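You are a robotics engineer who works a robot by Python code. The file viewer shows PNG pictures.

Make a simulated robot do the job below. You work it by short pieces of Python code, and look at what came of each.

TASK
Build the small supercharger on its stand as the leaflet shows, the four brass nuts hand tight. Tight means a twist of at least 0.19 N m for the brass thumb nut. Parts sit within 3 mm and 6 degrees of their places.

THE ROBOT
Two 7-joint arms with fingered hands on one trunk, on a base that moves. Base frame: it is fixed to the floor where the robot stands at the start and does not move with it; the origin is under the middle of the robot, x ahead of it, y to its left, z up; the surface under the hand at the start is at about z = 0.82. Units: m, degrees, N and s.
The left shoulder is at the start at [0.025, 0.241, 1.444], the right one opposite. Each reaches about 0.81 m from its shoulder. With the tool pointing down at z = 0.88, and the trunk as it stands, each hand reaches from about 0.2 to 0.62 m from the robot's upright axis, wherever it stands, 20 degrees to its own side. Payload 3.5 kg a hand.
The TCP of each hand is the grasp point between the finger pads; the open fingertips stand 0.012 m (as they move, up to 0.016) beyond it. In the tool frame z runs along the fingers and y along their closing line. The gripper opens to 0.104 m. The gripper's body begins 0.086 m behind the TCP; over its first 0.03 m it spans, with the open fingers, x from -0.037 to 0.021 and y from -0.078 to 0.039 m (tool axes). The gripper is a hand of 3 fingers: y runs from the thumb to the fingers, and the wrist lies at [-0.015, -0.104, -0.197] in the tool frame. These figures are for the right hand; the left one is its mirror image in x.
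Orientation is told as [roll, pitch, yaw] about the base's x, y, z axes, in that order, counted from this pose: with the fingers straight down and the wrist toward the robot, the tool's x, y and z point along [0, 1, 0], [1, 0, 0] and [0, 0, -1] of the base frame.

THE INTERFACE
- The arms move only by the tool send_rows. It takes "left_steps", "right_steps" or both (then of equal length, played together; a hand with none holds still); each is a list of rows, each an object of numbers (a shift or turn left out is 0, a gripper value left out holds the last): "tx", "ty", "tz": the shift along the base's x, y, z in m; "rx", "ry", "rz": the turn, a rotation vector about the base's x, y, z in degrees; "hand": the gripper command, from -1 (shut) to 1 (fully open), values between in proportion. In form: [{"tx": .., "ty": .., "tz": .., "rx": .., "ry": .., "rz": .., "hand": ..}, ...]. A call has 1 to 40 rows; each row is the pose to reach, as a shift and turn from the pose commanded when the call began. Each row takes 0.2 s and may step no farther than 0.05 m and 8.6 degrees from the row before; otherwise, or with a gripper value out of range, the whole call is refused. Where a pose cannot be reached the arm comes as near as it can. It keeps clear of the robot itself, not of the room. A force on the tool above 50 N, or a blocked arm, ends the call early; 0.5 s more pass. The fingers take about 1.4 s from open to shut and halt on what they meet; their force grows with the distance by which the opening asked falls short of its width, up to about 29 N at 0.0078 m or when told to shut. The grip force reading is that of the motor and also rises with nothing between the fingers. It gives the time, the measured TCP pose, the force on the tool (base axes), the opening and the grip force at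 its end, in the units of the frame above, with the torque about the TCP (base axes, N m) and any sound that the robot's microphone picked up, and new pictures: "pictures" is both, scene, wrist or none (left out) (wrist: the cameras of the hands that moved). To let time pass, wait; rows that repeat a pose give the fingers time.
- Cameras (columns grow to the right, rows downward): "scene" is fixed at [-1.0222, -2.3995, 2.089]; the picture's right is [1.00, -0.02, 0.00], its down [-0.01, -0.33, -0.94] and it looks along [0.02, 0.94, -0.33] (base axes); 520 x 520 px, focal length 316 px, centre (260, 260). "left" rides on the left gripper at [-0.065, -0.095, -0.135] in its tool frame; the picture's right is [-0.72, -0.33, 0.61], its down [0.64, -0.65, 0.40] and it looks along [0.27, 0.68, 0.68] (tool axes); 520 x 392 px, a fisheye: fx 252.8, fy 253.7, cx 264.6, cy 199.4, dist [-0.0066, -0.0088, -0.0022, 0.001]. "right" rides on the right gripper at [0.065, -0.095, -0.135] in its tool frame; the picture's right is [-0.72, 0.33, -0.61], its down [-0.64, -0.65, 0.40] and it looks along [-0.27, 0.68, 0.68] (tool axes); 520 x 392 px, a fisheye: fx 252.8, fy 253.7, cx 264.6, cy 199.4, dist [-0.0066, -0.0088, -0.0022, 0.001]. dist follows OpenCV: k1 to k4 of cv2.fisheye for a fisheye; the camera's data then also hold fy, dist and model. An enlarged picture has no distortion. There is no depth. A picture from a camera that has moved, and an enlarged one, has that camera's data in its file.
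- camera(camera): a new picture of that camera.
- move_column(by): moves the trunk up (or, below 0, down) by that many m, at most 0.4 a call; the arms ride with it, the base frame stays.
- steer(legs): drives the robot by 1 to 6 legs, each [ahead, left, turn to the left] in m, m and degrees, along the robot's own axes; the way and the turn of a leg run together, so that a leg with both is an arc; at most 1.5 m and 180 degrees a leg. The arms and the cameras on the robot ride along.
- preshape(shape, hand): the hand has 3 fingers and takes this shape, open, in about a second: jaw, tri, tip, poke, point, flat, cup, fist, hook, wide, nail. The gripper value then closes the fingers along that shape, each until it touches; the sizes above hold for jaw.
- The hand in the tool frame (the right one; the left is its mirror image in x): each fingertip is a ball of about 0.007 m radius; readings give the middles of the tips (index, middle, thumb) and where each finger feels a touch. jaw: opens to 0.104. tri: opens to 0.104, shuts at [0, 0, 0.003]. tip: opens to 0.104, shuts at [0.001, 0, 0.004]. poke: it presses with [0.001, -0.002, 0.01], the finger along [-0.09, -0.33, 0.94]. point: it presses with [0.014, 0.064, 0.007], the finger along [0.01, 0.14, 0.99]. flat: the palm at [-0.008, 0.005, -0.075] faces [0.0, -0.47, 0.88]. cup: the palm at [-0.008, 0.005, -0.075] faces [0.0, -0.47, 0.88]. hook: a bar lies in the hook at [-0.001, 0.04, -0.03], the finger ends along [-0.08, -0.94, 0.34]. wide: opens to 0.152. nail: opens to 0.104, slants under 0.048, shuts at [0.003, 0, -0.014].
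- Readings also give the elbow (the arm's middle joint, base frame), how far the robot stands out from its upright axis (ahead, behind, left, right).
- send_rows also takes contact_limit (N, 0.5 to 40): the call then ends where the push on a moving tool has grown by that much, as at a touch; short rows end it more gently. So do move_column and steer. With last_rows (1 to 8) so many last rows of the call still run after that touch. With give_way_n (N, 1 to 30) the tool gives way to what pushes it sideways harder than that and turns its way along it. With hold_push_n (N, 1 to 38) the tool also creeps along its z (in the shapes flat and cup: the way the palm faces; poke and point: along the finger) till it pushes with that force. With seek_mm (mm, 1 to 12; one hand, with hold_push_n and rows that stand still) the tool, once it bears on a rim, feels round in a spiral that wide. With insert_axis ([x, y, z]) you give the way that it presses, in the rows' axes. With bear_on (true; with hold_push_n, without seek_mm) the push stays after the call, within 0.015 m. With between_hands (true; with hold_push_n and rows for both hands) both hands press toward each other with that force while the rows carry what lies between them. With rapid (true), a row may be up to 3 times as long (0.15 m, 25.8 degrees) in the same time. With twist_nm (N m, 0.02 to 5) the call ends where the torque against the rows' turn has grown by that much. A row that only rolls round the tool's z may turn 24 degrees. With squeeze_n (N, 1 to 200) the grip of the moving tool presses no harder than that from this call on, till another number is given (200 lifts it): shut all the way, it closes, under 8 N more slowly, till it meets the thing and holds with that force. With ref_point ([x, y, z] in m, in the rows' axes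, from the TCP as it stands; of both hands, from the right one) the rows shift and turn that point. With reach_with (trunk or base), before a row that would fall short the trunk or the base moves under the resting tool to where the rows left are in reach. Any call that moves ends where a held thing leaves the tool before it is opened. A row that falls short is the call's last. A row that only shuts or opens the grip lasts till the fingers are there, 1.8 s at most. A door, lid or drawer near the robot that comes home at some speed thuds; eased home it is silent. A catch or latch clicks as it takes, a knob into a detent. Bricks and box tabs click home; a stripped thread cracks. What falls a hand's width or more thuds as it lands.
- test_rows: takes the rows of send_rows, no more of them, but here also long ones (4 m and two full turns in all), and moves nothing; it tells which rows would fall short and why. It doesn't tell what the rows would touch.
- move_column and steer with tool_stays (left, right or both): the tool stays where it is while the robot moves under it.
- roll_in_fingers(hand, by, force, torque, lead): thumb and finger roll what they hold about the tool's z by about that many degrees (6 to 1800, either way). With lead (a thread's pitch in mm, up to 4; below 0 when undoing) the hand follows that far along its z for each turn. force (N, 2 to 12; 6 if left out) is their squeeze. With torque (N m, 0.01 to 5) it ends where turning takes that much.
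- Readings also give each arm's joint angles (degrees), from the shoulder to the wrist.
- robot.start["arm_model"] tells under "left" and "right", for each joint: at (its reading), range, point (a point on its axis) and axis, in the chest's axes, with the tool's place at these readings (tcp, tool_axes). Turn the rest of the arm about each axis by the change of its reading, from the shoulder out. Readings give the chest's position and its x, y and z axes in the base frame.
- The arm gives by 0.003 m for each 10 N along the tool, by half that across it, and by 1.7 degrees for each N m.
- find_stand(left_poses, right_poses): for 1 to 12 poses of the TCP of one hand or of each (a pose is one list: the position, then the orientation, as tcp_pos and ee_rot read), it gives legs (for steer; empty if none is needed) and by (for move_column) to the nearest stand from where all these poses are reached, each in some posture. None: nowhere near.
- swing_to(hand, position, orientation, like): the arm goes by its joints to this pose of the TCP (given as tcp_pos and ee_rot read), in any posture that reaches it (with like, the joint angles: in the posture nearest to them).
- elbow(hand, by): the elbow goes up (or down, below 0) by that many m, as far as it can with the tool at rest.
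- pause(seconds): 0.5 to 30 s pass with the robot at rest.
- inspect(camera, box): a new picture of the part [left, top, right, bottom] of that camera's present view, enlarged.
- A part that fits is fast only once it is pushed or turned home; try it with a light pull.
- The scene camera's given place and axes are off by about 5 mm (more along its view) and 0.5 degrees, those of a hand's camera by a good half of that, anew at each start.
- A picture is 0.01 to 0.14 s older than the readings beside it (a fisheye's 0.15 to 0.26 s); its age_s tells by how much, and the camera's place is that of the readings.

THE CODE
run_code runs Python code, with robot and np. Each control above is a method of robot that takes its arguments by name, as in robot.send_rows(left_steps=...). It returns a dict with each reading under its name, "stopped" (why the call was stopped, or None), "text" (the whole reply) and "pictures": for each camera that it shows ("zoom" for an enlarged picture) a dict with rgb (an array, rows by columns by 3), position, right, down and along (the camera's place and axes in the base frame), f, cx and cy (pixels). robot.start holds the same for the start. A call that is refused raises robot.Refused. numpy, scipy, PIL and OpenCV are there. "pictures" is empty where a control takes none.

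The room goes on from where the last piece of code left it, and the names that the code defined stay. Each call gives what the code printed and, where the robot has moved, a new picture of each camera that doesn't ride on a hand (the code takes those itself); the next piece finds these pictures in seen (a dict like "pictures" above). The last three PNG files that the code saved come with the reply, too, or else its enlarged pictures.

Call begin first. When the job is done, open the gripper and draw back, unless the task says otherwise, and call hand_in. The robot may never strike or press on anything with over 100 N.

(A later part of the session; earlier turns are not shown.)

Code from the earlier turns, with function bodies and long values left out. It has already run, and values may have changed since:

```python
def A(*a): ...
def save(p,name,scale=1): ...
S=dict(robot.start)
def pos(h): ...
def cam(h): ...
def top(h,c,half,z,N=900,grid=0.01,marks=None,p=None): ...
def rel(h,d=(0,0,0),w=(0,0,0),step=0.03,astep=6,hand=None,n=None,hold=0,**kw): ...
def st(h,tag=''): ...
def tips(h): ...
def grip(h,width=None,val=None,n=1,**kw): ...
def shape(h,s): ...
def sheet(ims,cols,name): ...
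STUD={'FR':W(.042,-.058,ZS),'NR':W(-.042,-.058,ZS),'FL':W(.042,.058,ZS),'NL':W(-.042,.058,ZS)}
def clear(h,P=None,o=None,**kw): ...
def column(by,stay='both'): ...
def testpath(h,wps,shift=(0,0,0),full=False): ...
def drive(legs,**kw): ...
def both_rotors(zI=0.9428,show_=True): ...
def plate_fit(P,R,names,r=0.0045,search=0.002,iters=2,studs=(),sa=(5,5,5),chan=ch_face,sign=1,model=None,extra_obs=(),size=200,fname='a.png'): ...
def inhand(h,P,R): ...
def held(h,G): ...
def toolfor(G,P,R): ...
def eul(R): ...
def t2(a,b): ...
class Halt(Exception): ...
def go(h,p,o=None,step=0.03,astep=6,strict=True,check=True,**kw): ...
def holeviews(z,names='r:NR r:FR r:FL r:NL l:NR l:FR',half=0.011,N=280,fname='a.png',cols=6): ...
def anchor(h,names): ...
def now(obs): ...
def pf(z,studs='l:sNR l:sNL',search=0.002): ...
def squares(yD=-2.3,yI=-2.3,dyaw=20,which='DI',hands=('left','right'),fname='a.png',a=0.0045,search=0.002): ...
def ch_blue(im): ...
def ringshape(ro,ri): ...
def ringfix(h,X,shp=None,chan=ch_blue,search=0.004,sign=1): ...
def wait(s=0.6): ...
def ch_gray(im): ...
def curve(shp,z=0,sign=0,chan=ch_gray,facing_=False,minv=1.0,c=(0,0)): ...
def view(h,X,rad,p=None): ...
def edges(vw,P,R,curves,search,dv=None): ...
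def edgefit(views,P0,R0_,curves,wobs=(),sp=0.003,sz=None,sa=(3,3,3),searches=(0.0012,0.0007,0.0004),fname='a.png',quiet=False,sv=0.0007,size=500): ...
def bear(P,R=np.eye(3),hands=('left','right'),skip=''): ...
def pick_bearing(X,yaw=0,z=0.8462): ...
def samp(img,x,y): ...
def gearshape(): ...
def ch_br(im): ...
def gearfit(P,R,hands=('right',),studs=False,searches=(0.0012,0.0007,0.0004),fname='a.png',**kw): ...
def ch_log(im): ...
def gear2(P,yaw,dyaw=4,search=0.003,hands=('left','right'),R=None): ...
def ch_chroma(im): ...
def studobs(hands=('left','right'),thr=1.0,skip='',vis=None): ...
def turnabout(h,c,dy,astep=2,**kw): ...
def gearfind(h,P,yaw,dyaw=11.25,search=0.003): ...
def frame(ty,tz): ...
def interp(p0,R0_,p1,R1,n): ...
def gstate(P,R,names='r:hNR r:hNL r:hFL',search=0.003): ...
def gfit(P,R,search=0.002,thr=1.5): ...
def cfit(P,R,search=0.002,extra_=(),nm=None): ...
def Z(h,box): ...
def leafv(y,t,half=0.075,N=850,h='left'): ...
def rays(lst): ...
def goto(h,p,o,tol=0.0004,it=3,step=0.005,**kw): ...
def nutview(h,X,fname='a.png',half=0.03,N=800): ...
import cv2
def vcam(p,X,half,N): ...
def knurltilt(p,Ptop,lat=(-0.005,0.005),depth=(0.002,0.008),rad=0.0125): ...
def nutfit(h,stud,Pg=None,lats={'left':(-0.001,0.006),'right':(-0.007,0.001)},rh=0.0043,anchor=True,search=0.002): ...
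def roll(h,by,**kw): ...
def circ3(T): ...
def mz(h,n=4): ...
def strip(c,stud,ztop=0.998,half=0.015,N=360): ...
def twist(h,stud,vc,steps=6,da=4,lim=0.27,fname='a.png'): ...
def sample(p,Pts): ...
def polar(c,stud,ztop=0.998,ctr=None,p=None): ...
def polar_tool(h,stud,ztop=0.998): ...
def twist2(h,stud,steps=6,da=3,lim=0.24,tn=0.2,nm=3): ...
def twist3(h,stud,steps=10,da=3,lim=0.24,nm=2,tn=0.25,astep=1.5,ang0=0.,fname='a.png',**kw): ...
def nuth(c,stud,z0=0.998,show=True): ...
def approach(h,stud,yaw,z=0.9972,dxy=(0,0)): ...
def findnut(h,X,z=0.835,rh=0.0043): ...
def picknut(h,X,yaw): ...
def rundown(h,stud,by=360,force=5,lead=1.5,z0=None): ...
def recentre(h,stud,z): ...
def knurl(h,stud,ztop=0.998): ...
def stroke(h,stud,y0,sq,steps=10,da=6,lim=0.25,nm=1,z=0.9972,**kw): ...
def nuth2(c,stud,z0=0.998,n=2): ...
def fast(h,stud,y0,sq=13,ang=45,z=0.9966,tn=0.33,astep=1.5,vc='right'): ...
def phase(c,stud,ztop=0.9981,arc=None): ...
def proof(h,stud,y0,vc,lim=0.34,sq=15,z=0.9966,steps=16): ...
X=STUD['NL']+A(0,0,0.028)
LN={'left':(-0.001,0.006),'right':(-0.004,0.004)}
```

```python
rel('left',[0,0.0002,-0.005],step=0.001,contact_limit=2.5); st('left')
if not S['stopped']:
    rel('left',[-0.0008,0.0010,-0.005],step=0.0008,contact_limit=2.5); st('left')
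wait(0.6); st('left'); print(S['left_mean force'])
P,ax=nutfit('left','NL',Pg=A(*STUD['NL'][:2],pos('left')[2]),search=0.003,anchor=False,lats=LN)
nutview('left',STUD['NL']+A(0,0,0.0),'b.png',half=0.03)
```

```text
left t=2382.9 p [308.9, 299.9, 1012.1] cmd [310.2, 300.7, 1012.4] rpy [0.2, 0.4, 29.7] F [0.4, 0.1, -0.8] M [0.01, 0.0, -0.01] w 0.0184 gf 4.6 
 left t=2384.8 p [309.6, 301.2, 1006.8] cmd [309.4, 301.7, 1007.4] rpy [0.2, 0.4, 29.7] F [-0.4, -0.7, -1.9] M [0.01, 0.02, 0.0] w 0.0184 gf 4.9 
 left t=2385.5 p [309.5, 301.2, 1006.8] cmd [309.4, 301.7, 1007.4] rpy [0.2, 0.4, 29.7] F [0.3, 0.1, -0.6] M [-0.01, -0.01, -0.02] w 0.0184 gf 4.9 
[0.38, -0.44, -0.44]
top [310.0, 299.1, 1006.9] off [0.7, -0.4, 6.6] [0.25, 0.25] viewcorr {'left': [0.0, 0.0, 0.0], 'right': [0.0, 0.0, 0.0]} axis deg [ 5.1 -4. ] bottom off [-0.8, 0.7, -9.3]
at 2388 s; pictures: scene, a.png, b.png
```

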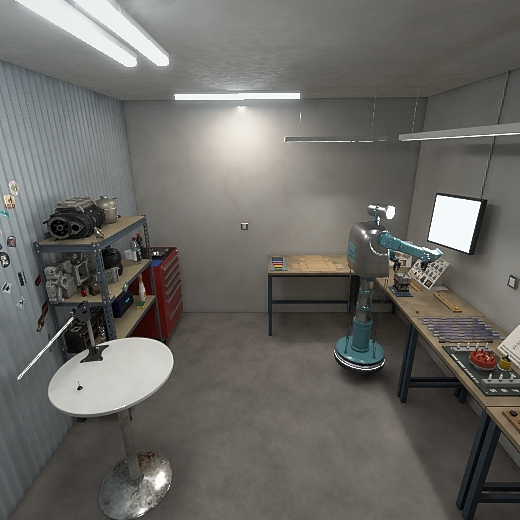

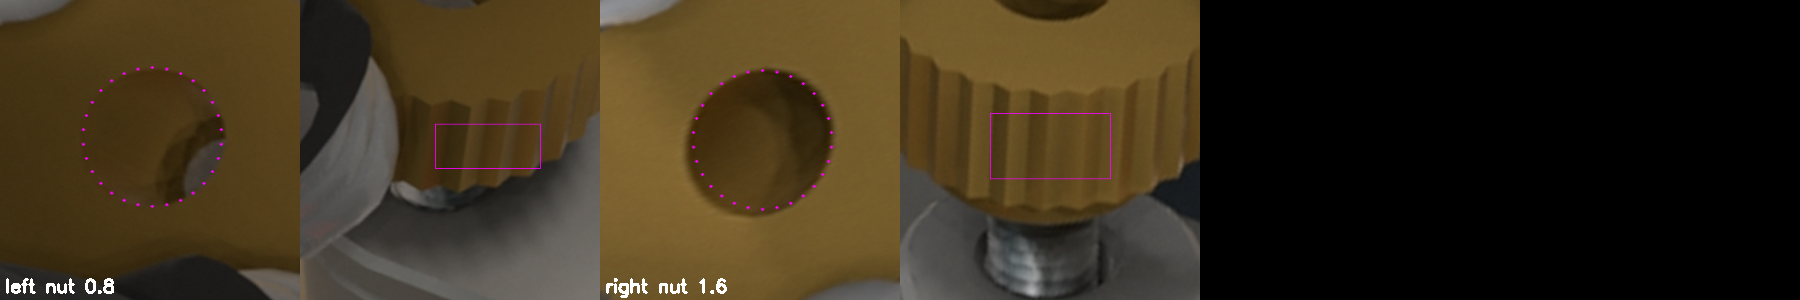

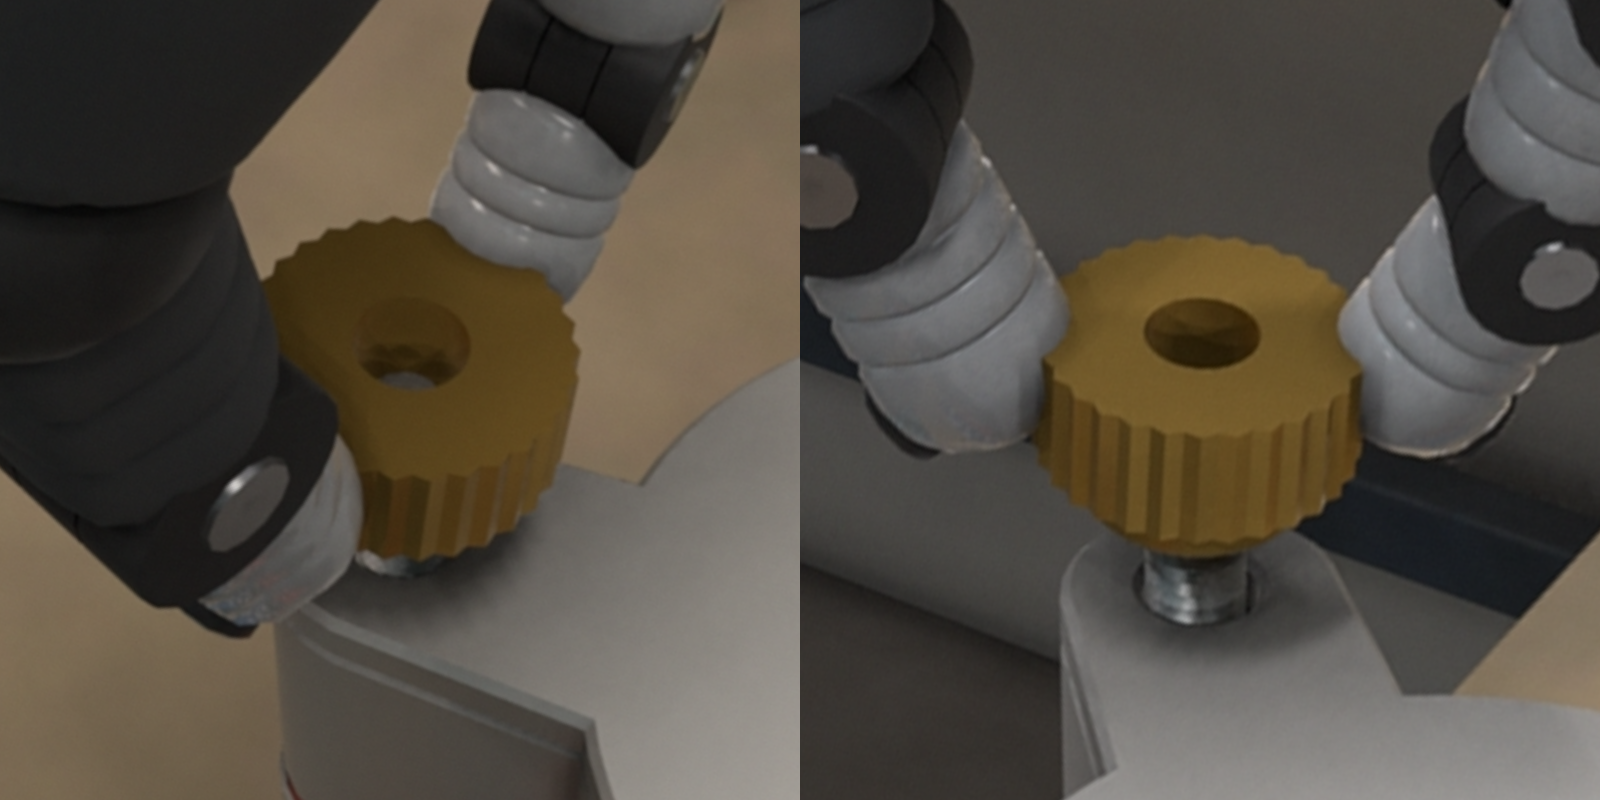

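```python
rel('left',[-0.0007,0.0005,0],[-4.0,-5.0,0],astep=1.5,contact_limit=4); wait(0.6); st('left'); print(S['left_mean force'])
P,ax=nutfit('left','NL',Pg=A(*STUD['NL'][:2],pos('left')[2]),search=0.003,anchor=False,lats=LN)
nutview('left',STUD['NL']+A(0,0,0.0),'b.png',half=0.03)
```

```text
left t=2391.9 p [309.1, 301.5, 1006.7] cmd [308.8, 302.1, 1007.3] rpy [-5.9, -2.3, 30.2] F [0.1, -0.4, -0.8] M [-0.01, 0.02, -0.03] w 0.0172 gf 4.7 
[-0.04, -0.16, -0.49]
top [309.1, 299.5, 1006.4] off [-0.1, -0.1, 6.1] [0.32, 0.32] viewcorr {'left': [0.0, 0.0, 0.0], 'right': [0.0, 0.0, 0.0]} axis deg [-1.1 -0.9] bottom off [0.2, 0.2, -9.9]
at 2394 s; pictures: scene, a.png, b.png
```

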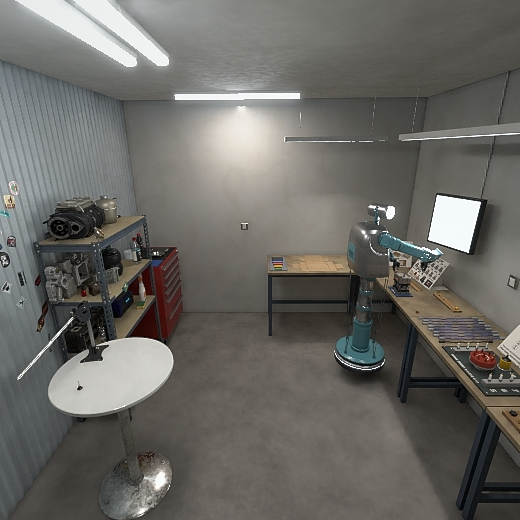

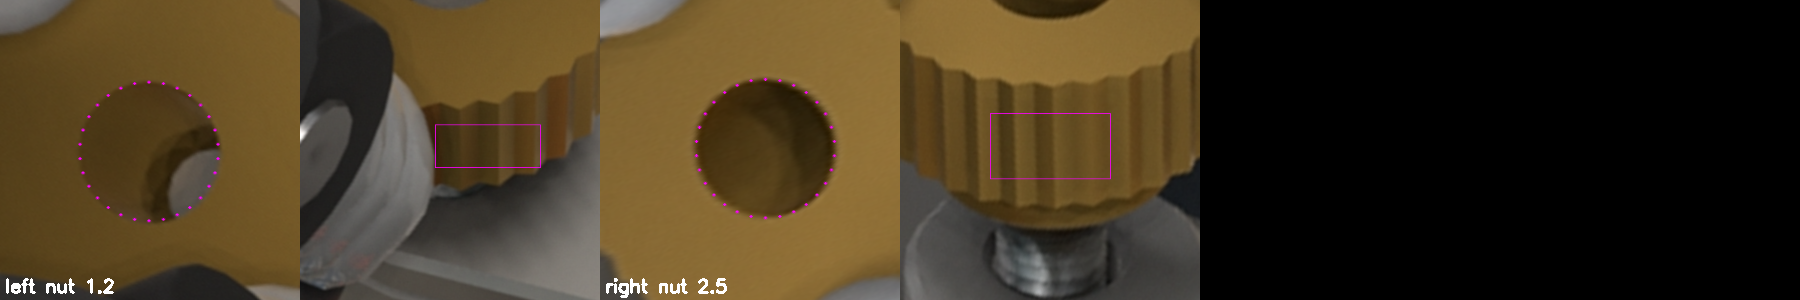

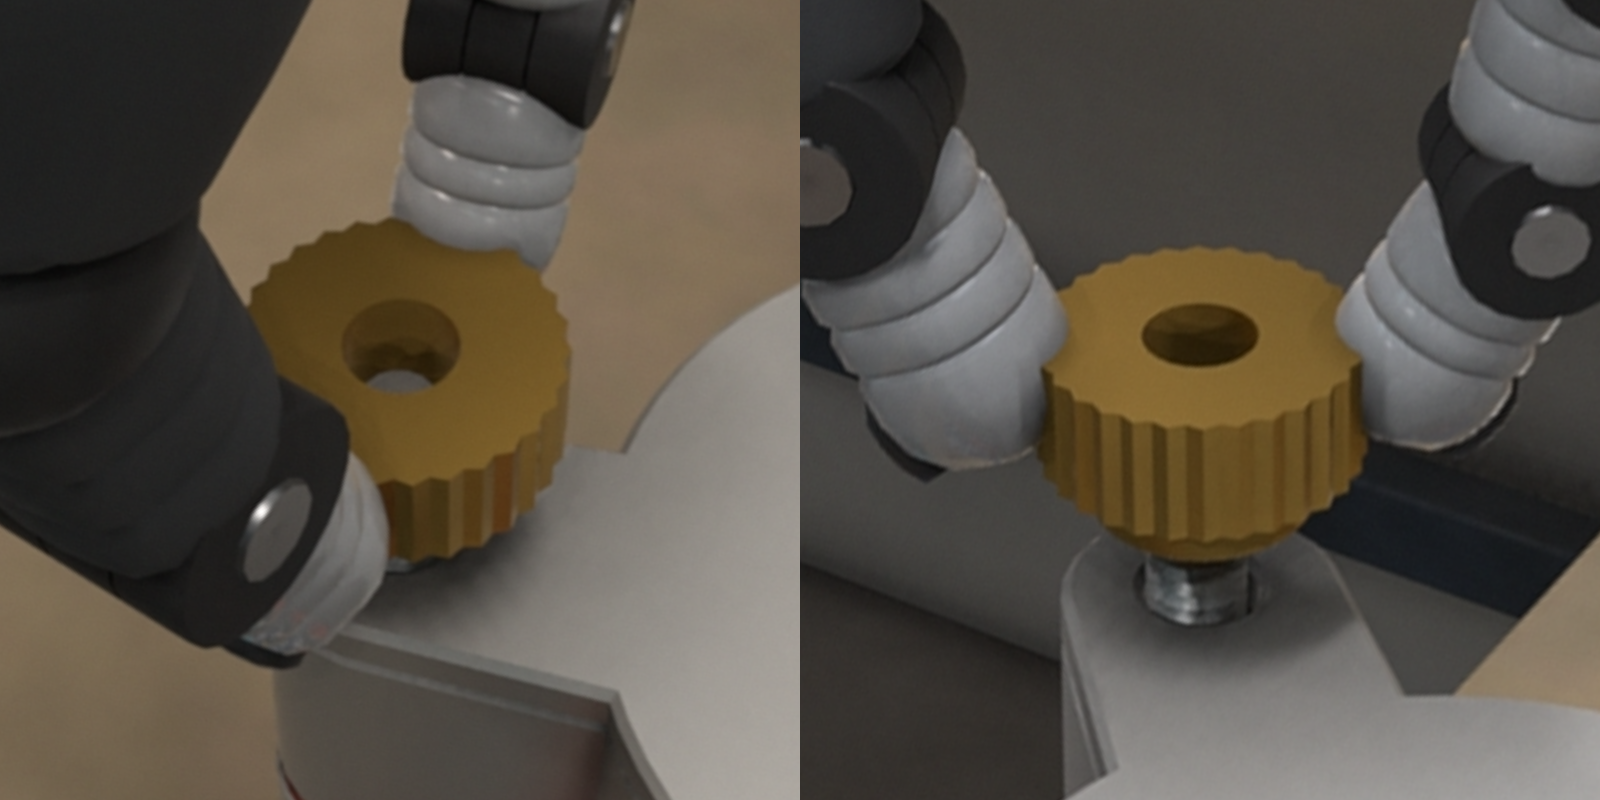

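```python
rel('left',[0,0,-0.0055],step=0.0007,contact_limit=2.0); wait(0.6); st('left'); print(S['left_mean force'])
print('top',nuth2('left','NL',1.002))
rel('left',[0,0,0],[0,0,-15],astep=3,twist_nm=0.1); st('left')
grip('left',0.030,n=3); wait(0.5)
go('left',A(*STUD['NL'][:2],1.0025),[0,0,30],astep=3,contact_limit=4); wait(0.5); st('left')
print('top',nuth2('left','NL',1.002))
nutview('left',STUD['NL']+A(0,0,0.0),'b.png',half=0.03)
```

```text
left t=2398.7 p [308.8, 301.8, 1003.5] cmd [308.6, 301.9, 1003.4] rpy [-5.9, -2.2, 30.2] F [-2.0, 0.5, -0.1] M [0.01, 0.0, -0.01] w 0.0176 gf 5.3 
[-1.53, 0.43, -0.24]
top 1003.0
 left t=2401.0 p [308.7, 302.4, 1003.4] cmd [308.6, 302.2, 1003.4] rpy [-5.8, -2.3, 15.3] F [0.2, 0.1, 0.2] M [-0.01, -0.02, 0.01] w 0.0174 gf 4.9 
 left t=2406.2 p [308.9, 299.4, 1001.0] cmd [309.1, 299.6, 1002.0] rpy [0.3, 0.2, 29.7] F [-0.1, -0.9, 0.7] M [0.0, -0.02, 0.01] w 0.028 gf 0.1 
top 1002.98
at 2408 s; pictures: scene, b.png
```

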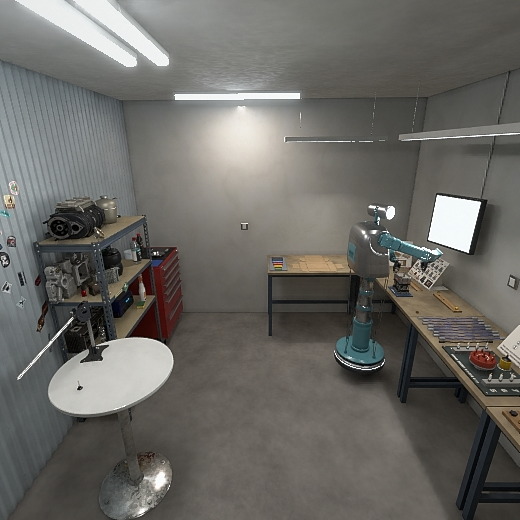

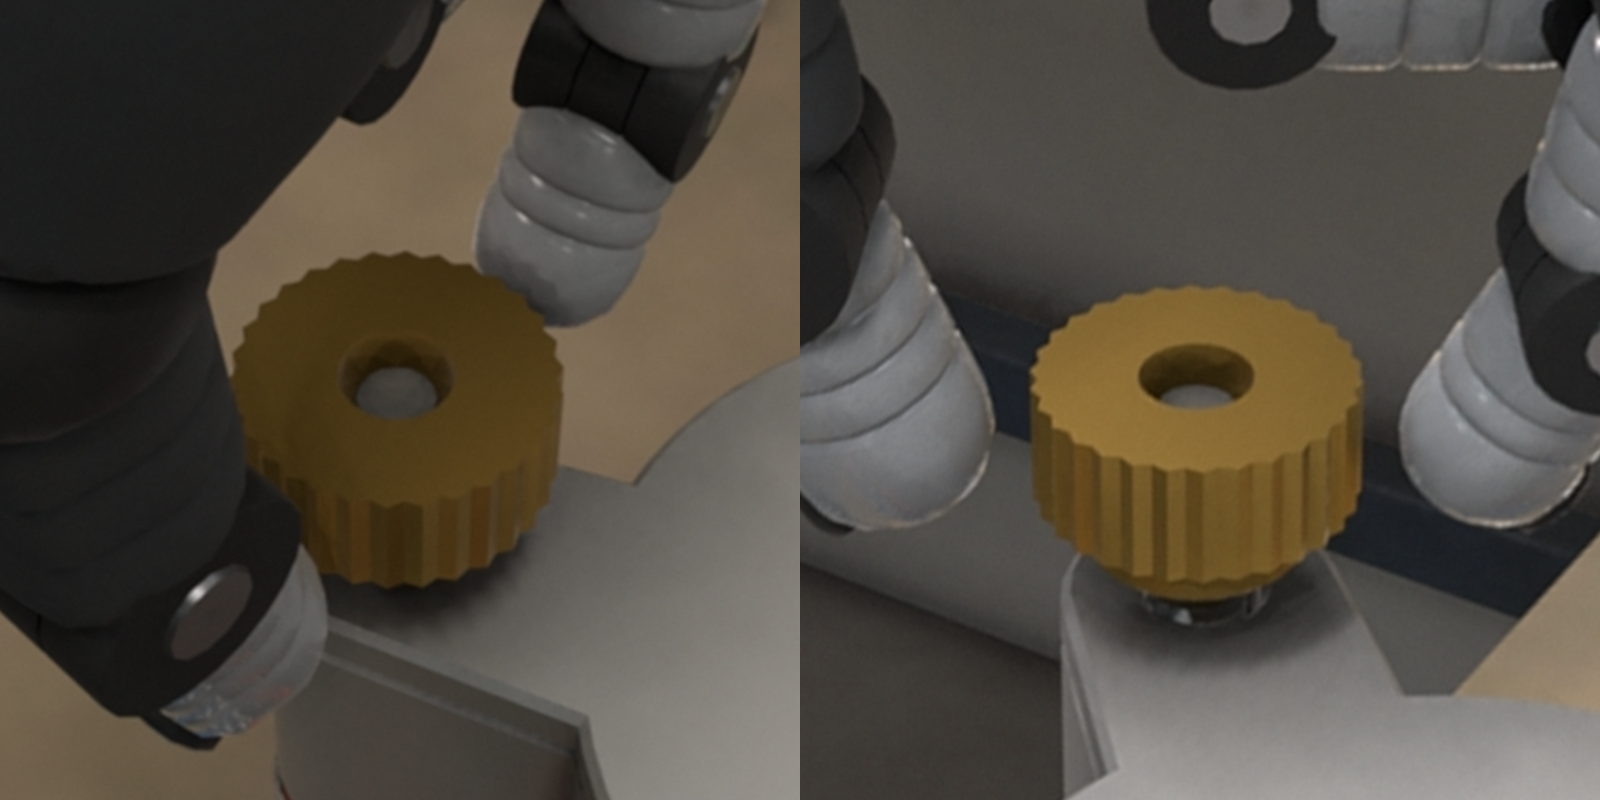

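```python
def rolldown(h,stud,z):
    while z>0.9993:
        by=min(360,(z-0.9991)/0.0015*360)
        recentre(h,stud,z-0.0008)
        z1=rundown(h,stud,by=round(by),z0=z-0.0025)
        if z1 is None or z-z1<0.3*by/360*0.0015: print('no progress'); return z1
        z=z1
    return z
z=rolldown('left','NL',1.003)
nutview('left',STUD['NL']+A(0,0,-0.003),'b.png',half=0.03,N=600)
```

```text
err [0.2, 0.5, 1.2]
 left t=2411.7 p [308.9, 299.5, 1001.0] cmd [309.3, 299.9, 1002.8] rpy [0.3, 0.2, 29.7] F [0.4, 0.3, 1.0] M [-0.01, 0.0, 0.02] w 0.028 gf 0.0 
trunk travel left (down, up): [-0.497, 0.257] | stands out: [0.575, 0.24, 0.427, 0.351] | fingers rolled: 358.0 | strokes: 11
 left t=2436.2 p [309.4, 300.4, 1000.8] cmd [309.4, 300.4, 1000.8] rpy [0.3, 0.2, 29.7] F [-1.2, 0.0, -0.4] M [-0.01, 0.0, 0.01] w 0.0293 gf 0.1 
stop: None
nut top 1001.30
err [-0.9, -0.0, -0.3]
 left t=2439.1 p [309.5, 300.4, 1000.8] cmd [308.7, 300.4, 1000.6] rpy [0.3, 0.2, 29.7] F [-0.4, -0.5, 0.3] M [-0.01, 0.0, 0.0] w 0.0297 gf 0.0 
trunk travel left (down, up): [-0.497, 0.257] | stands out: [0.575, 0.24, 0.427, 0.351] | fingers rolled: 357.0 | strokes: 11
 left t=2463.9 p [308.8, 299.5, 1000.1] cmd [308.8, 299.5, 1000.1] rpy [0.3, 0.2, 29.7] F [-1.1, 0.4, -1.1] M [0.02, 0.02, -0.02] w 0.0259 gf 0.0 
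stop: None
nut top 999.85
err [0.3, -0.3, -1.1]
 left t=2466.8 p [308.1, 300.6, 999.1] cmd [309.0, 299.3, 999.4] rpy [0.3, 0.2, 29.7] F [0.6, 0.8, 0.1] M [0.01, 0.0, -0.03] w 0.0274 gf 0.0 
trunk travel left (down, up): [-0.497, 0.257] | stands out: [0.575, 0.24, 0.427, 0.351] | fingers rolled: 178.0 | strokes: 7
 left t=2483.6 p [308.1, 300.4, 998.7] cmd [308.1, 300.4, 998.7] rpy [0.3, 0.2, 29.7] F [0.4, 0.2, 0.4] M [0.0, 0.0, -0.03] w 0.0274 gf 0.0 
stop: None
nut top 999.00
at 2486 s; pictures: scene, b.png
```

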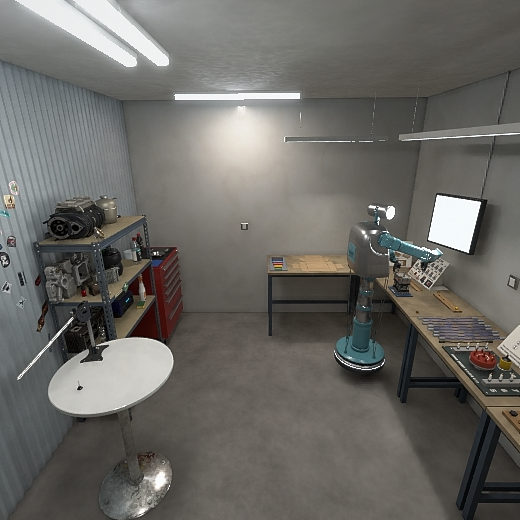

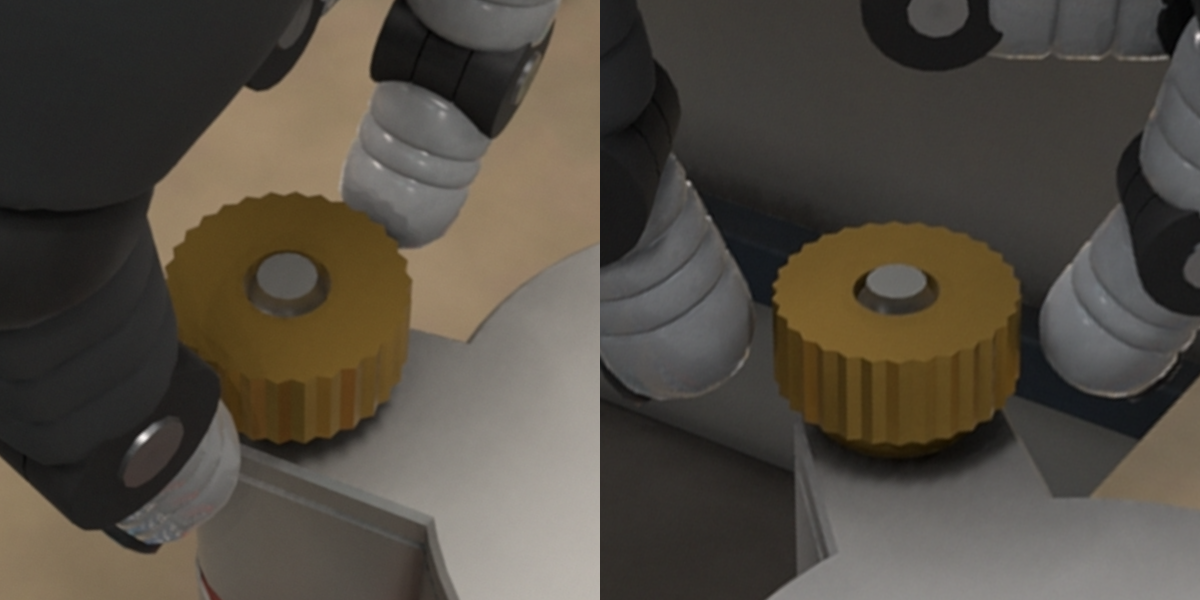

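```python
grip('left',0.036,n=2); rel('left',[0,0,0.05],step=0.01,contact_limit=5)
shape('left','tri'); grip('left',0.036,squeeze_n=10)
print(testpath('left',[(A(*STUD['NL'][:2],1.02),[0,0,40]),(A(*STUD['NL'][:2],0.996),[0,0,68])]))
go('left',A(*STUD['NL'][:2],1.012),[0,0,50],step=0.01)
for k in range(7):
    Mn,stp=fast('left','NL',63,sq=(10,12,15,17,17,17,17)[k],ang=50,astep=5,z=0.9970,tn=0.33)
    if Mn>0.27: break
nutview('left',STUD['NL']+A(0,0,-0.003),'b.png',half=0.035,N=700)
```

```text
every row is in reach
h before (999.0, 999.15) | yaw 13.2 M0 0.02 M 0.026 F [ 0.4 -0.4  0.1] r [18.  16.5 16.9] z [994.3 993.9 993.9] 
h before (998.85, 998.95) | yaw 13.2 M0 0.03 M 0.037 F [-0.5 -1.6 -0.2] r [17.7 16.6 15.9] z [994.2 993.3 994.7] 
h before (998.65, 998.8) | yaw 13.0 M0 0.02 M 0.011 F [ 0.1 -2.4 -0.1] r [15.7 16.  17. ] z [991.5 992.3 992.9] 
h before (998.55, 998.62) | yaw 13.1 M0 0.03 M 0.027 F [-0.2  0.3 -0. ] r [15.8 16.9 16.8] z [991.5 993.  994.6] 
h before (998.32, 998.45) | yaw 12.9 M0 0.00 M 0.017 F [0.6 0.5 0.1] r [16.4 15.4 15.3] z [992.7 994.2 993.7] 
h before (998.2, 998.22) | yaw 13.1 M0 0.05 M 0.069 F [-2.8  0.5 -0.2] r [16.4 16.2 16.8] z [992.8 992.  992.9] 
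h before (998.05, 998.12) | yaw 13.3 M0 0.08 M 0.116 F [-2.7  1.7 -0.1] r [16.7 15.4 15.9] z [992.9 993.4 995.2]
at 2614 s; pictures: scene, b.png
```

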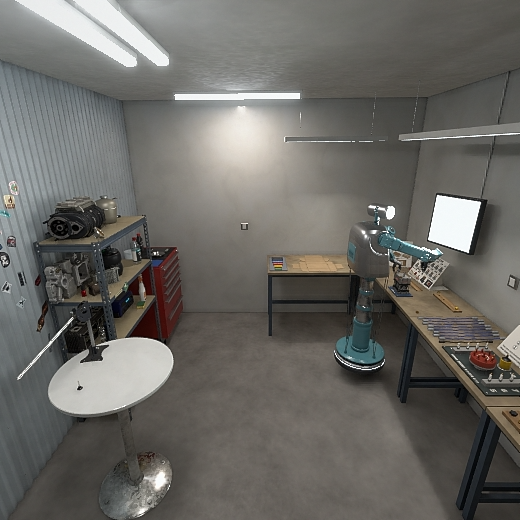

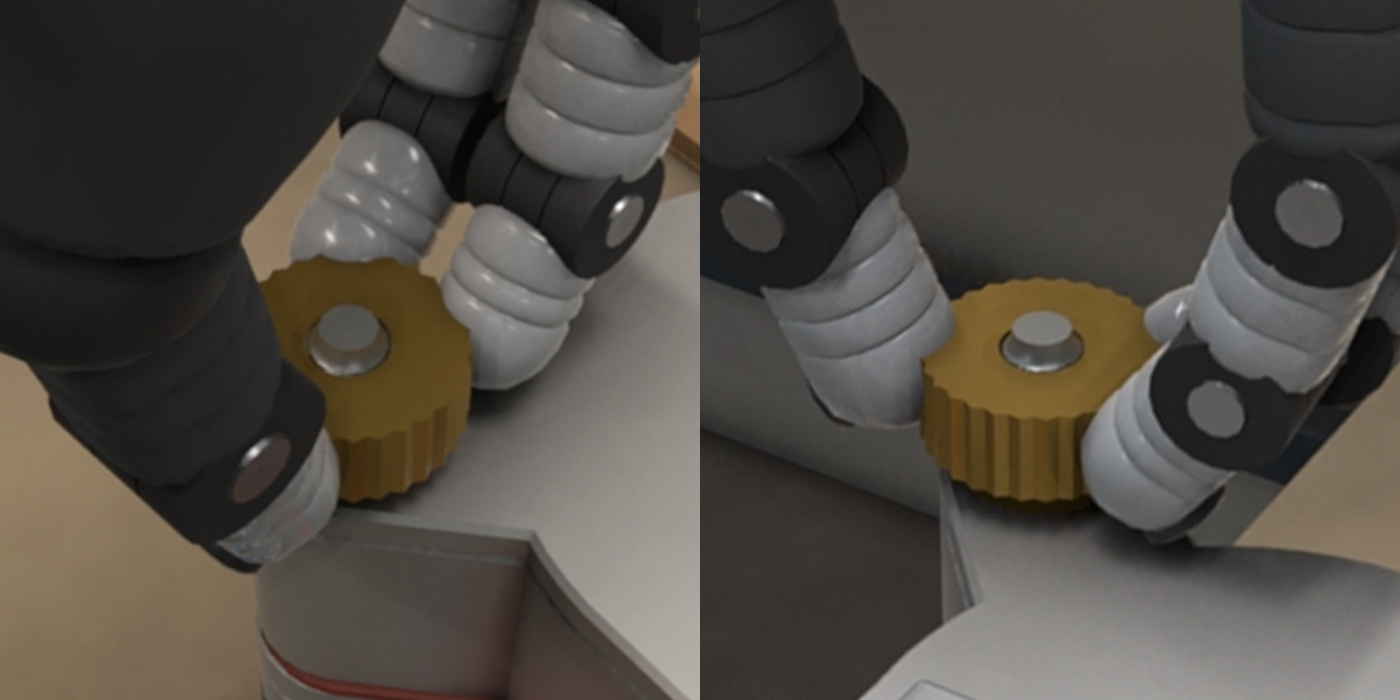

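```python
for k in range(6):
    Mn,stp=fast('left','NL',63,sq=17,ang=50,astep=5,z=0.9968,tn=0.33)
    if Mn>0.27: break
nutview('left',STUD['NL']+A(0,0,-0.003),'b.png',half=0.035,N=700)
```

```text
h before (997.92, 998.05) | yaw 12.5 M0 0.20 M -0.078 F [-0.7 -5.4  0.8] r [14.  14.1 12.7] z [995.2 992.5 996. ] 
h before (997.8, 997.97) | yaw 13.0 M0 0.23 M 0.191 F [-2.5  1.9 -0. ] r [12.  14.5 14.6] z [992.7 993.1 994.4] 
h before (997.8, 997.92) | yaw 13.1 M0 0.22 M 0.226 F [ 0.3 -5.1  0. ] r [15.8 16.4 17.5] z [992.3 992.8 995.1] 
h before (997.75, 997.87) | yaw 13.0 M0 0.33 M 0.068 F [-1.2  4.7  0. ] r [15.5 15.2 16.8] z [991.  991.9 992.8] 
h before (997.7, 997.87) | yaw 13.3 M0 0.28 M 0.251 F [-4.3  4.8 -0.2] r [17.1 16.  17.2] z [992.1 992.8 994. ] 
h before (997.7, 997.85) | yaw 12.7 M0 0.12 M 0.152 F [ 2.6 -9.5 -0.3] r [17.4 14.8 18.2] z [995.  994.1 996.3]
at 2724 s; pictures: scene, b.png
```

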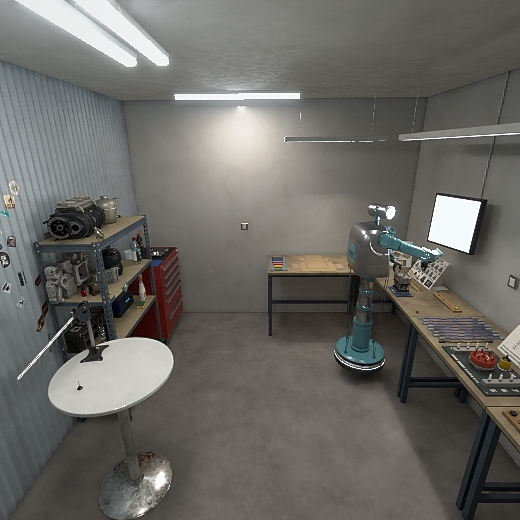

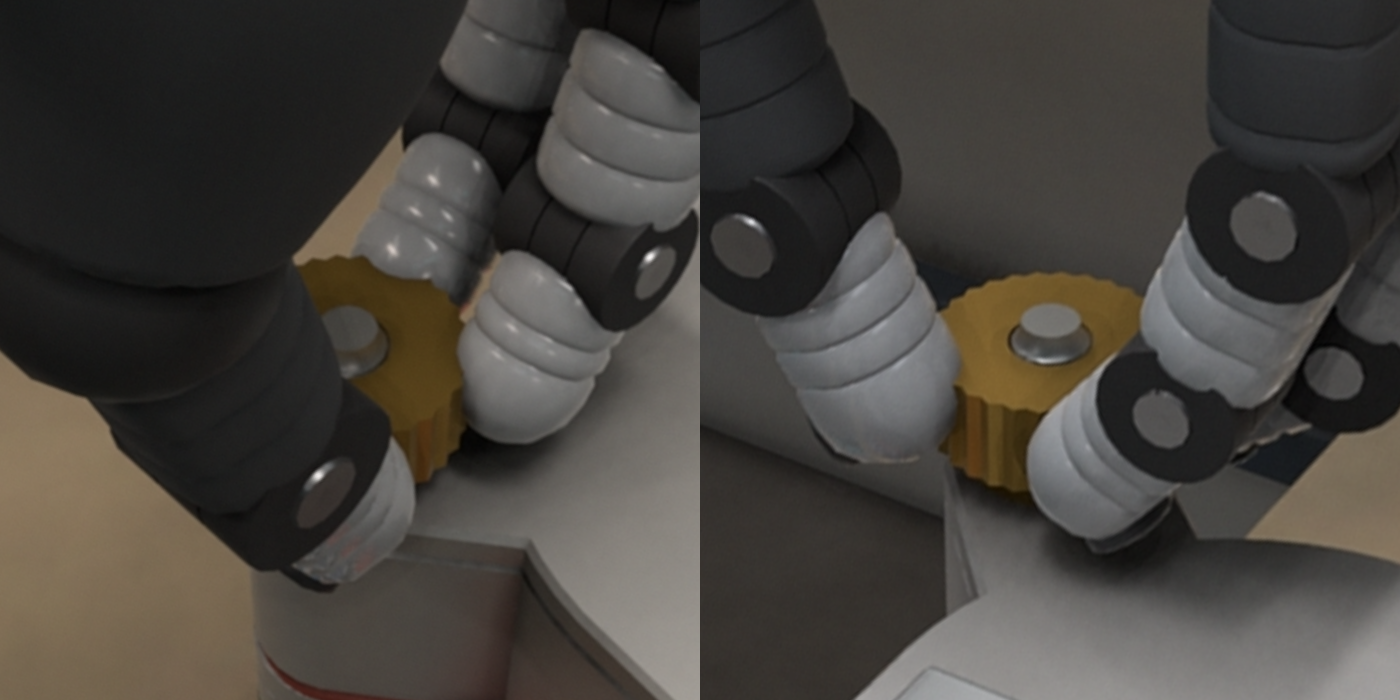

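```python
grip('left',0.038,n=3); wait(0.5); print(nuth2('left','NL',0.9975))
rel('left',[0,0,0.03],step=0.006,contact_limit=5); rel('left',[0,0,0.05],step=0.02)
go('left',(0.40,0.40,1.10),[0,0,-20]); shape('left','tip'); grip('left',0.0,squeeze_n=4); st('left')
go('right',(0.47,0.10,1.09),[0,0,80]); go('right',(0.38,-0.08,1.05),[0,0,20]); grip('right',0.038,squeeze_n=5)
print(testpath('right',[((0.305,-0.165,0.93),[0,0,0]),((0.305,-0.165,0.83),[0,0,0])]))
go('right',(0.31,-0.16,0.92),[0,0,0]); wait(0.6); st('right'); tips('right')
p1,i1=top('right',A(0.305,-0.165),0.06,0.835,700); sheet([i1],1,'a.png'); save(cv2.resize(cam('right')['rgb'],(1040,784)),'b.png')
```

```text
(cmd reset left, off by [ 3.2 -7.7 -1.5])
997.7
   (cmd reset left, off by [-2.5  7.2  2.6])
 left t=2740.3 p [402.4, 399.0, 1098.8] cmd [400.2, 399.6, 1099.4] rpy [0.4, -0.2, -20.0] F [-0.2, -0.2, -0.2] M [-0.01, -0.04, -0.02] w 0.0 gf 4.2 
every row is in reach
 right t=2748.5 p [310.8, -161.7, 919.4] cmd [310.2, -160.4, 920.0] rpy [-0.2, -0.1, 0.2] F [-0.9, -0.4, 0.9] M [0.02, 0.01, -0.02] w 0.0394 gf 0.1 
   tips [[0.4, 26.6, 4.2], [-9.3, -3.9, -47.4], [0.5, -27.5, 3.3]]
at 2749 s; pictures: scene, a.png, b.png
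```

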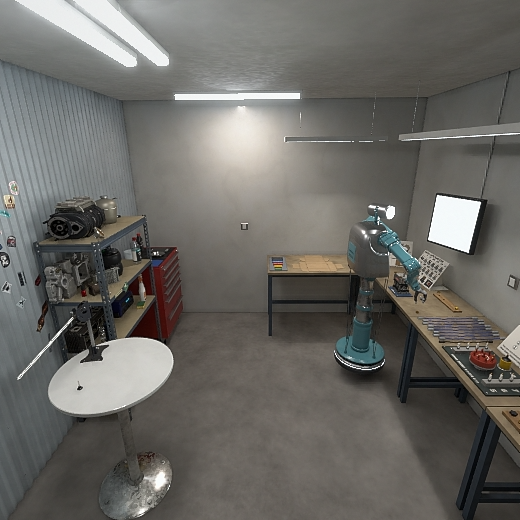

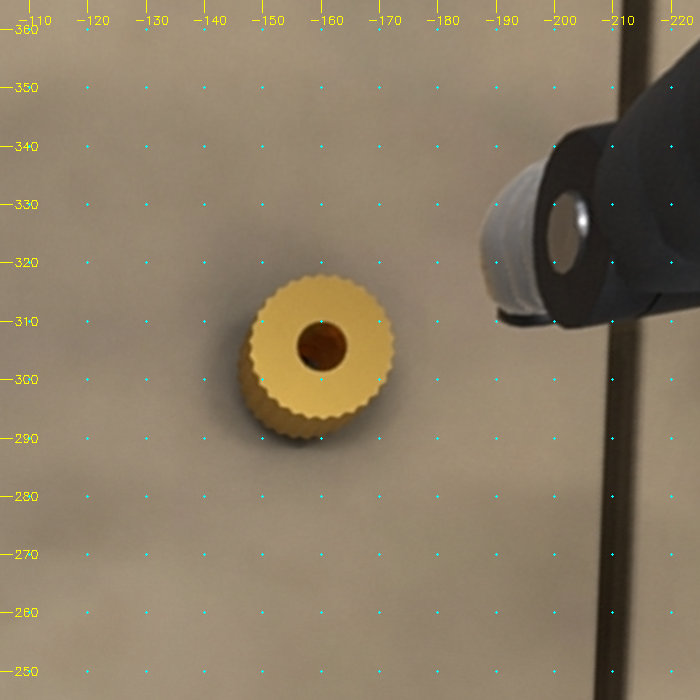

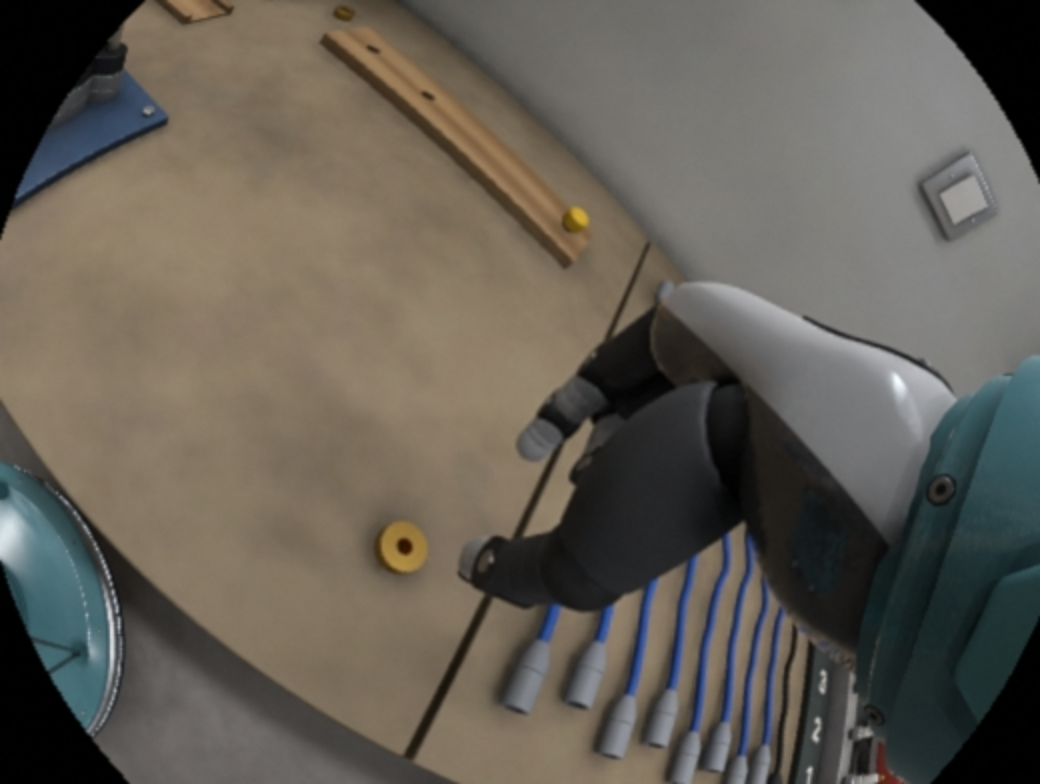

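```python
picknut('right',A(0.3057,-0.1602),0)
```

```text
nut [305.6, -160.0, 835.0] 3.3
nut [305.6, -161.6, 835.0] 2.7
tcp [304.4, -159.5, 857.6]
 right t=2759.0 p [304.8, -162.2, 833.3] cmd [305.0, -161.2, 832.8] rpy [-0.1, -0.1, -0.3] F [0.5, -0.3, 0.9] M [-0.01, -0.01, -0.01] w 0.0394 gf 0.1 
 right t=2761.5 p [304.9, -162.2, 833.3] cmd [305.0, -161.2, 832.8] rpy [-0.1, -0.1, -0.3] F [-0.6, -0.4, -1.3] M [0.01, 0.01, 0.03] w 0.0204 gf 4.4 
   tips [[-1.0, 16.2, 4.4], [-9.5, -4.0, -54.7], [-0.5, -18.9, 3.0]]
[[-0.0004  0.0109  0.0036]
 [ 0.0024 -0.0125  0.0023]]
 right t=2764.2 p [305.8, -162.4, 857.5] cmd [305.1, -161.4, 856.9] rpy [-0.1, -0.1, -0.3] F [-0.6, 0.4, -0.6] M [-0.03, -0.02, 0.02] w 0.0204 gf 4.2 
   tips [[-1.0, 16.2, 4.4], [-9.5, -4.0, -54.7], [-0.5, -18.9, 3.0]]
at 2765 s; pictures: scene, a.png
```

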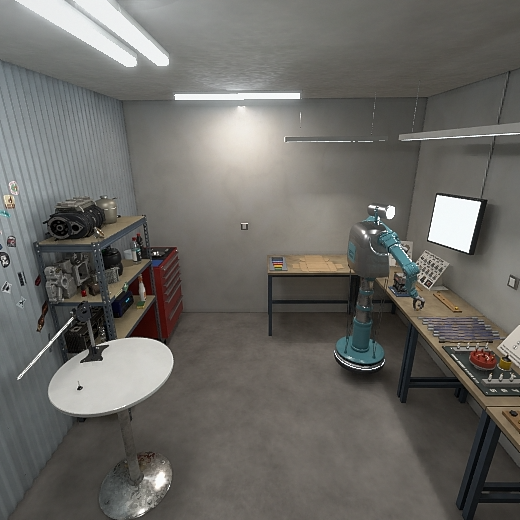

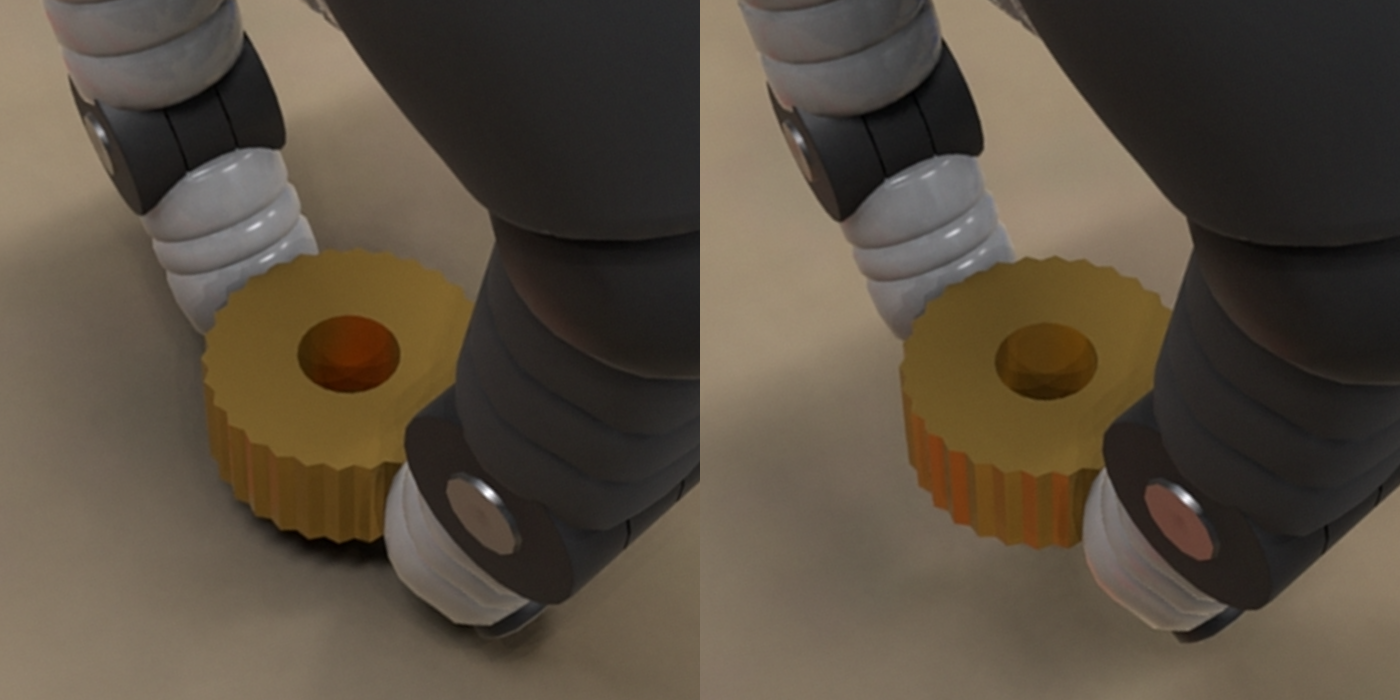

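```python
go('left',(0.46,0.38,1.07),[0,5,-80]); st('left')
go('right',(0.32,-0.12,0.96),[0,0,0],step=0.02); go('right',(0.39,0.05,1.06),[0,0,35],step=0.02)
X=STUD['FR']+A(0,0,0.028)
print(clear('right',X,[0,0,45]),clear('right',X-A(0,0,0.032),[0,0,45]),clear('right',X-A(0,0,0.032),[0,0,75]),clear('right',X-A(0,0,0.032),[0,0,10]))
go('right',X+A(0,0,0.03),[0,0,45],step=0.015); go('right',X,[0,0,45],step=0.008); wait(0.6); st('right'); tips('right')
LN={'right':(-0.006,0.001),'left':(-0.002,0.006)}
P,ax=nutfit('right','FR',Pg=pos('right')+A(0,0,0.0005),search=0.004,lats=LN)
nutview('right',STUD['FR']+A(0,0,0.012),'b.png',half=0.04)
```

```text
left t=2769.5 p [460.4, 377.7, 1070.0] cmd [460.1, 379.4, 1070.0] rpy [0.2, 4.5, -79.9] F [0.3, -0.3, 0.0] M [0.0, -0.01, 0.03] w 0.0 gf 3.9 
[(25, 'fing', 'FR'), (31, 'thumb', 'FR'), (38, 'thumb', 'shaft')] [(1, 'fing', 'FR'), (7, 'thumb', 'FR'), (35, 'thumb', 'shaft')] [(1, 'fing', 'FR'), (7, 'thumb', 'FR'), (27, 'fing', 'shaft')] [(1, 'fing', 'FR'), (7, 'thumb', 'FR'), (19, 'thumb', 'shaft')]
 right t=2778.8 p [389.0, 180.2, 1028.4] cmd [388.7, 180.3, 1028.3] rpy [0.0, -0.1, 45.1] F [-0.4, -0.1, 0.0] M [0.0, 0.0, 0.01] w 0.0203 gf 4.5 
   tips [[-1.0, 16.2, 4.4], [-9.5, -4.0, -54.7], [-0.5, -18.9, 3.0]]
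top [388.6, 180.2, 1030.8] off [-0.0, -0.0, 30.5] [0.06, 0.06] viewcorr {'left': [-0.0, 0.0, -0.0], 'right': [0.8, -0.3, 0.5]} axis deg [-0.2  1.6] bottom off [0.0, -0.5, 14.5]
at 2781 s; pictures: scene, a.png, b.png
```

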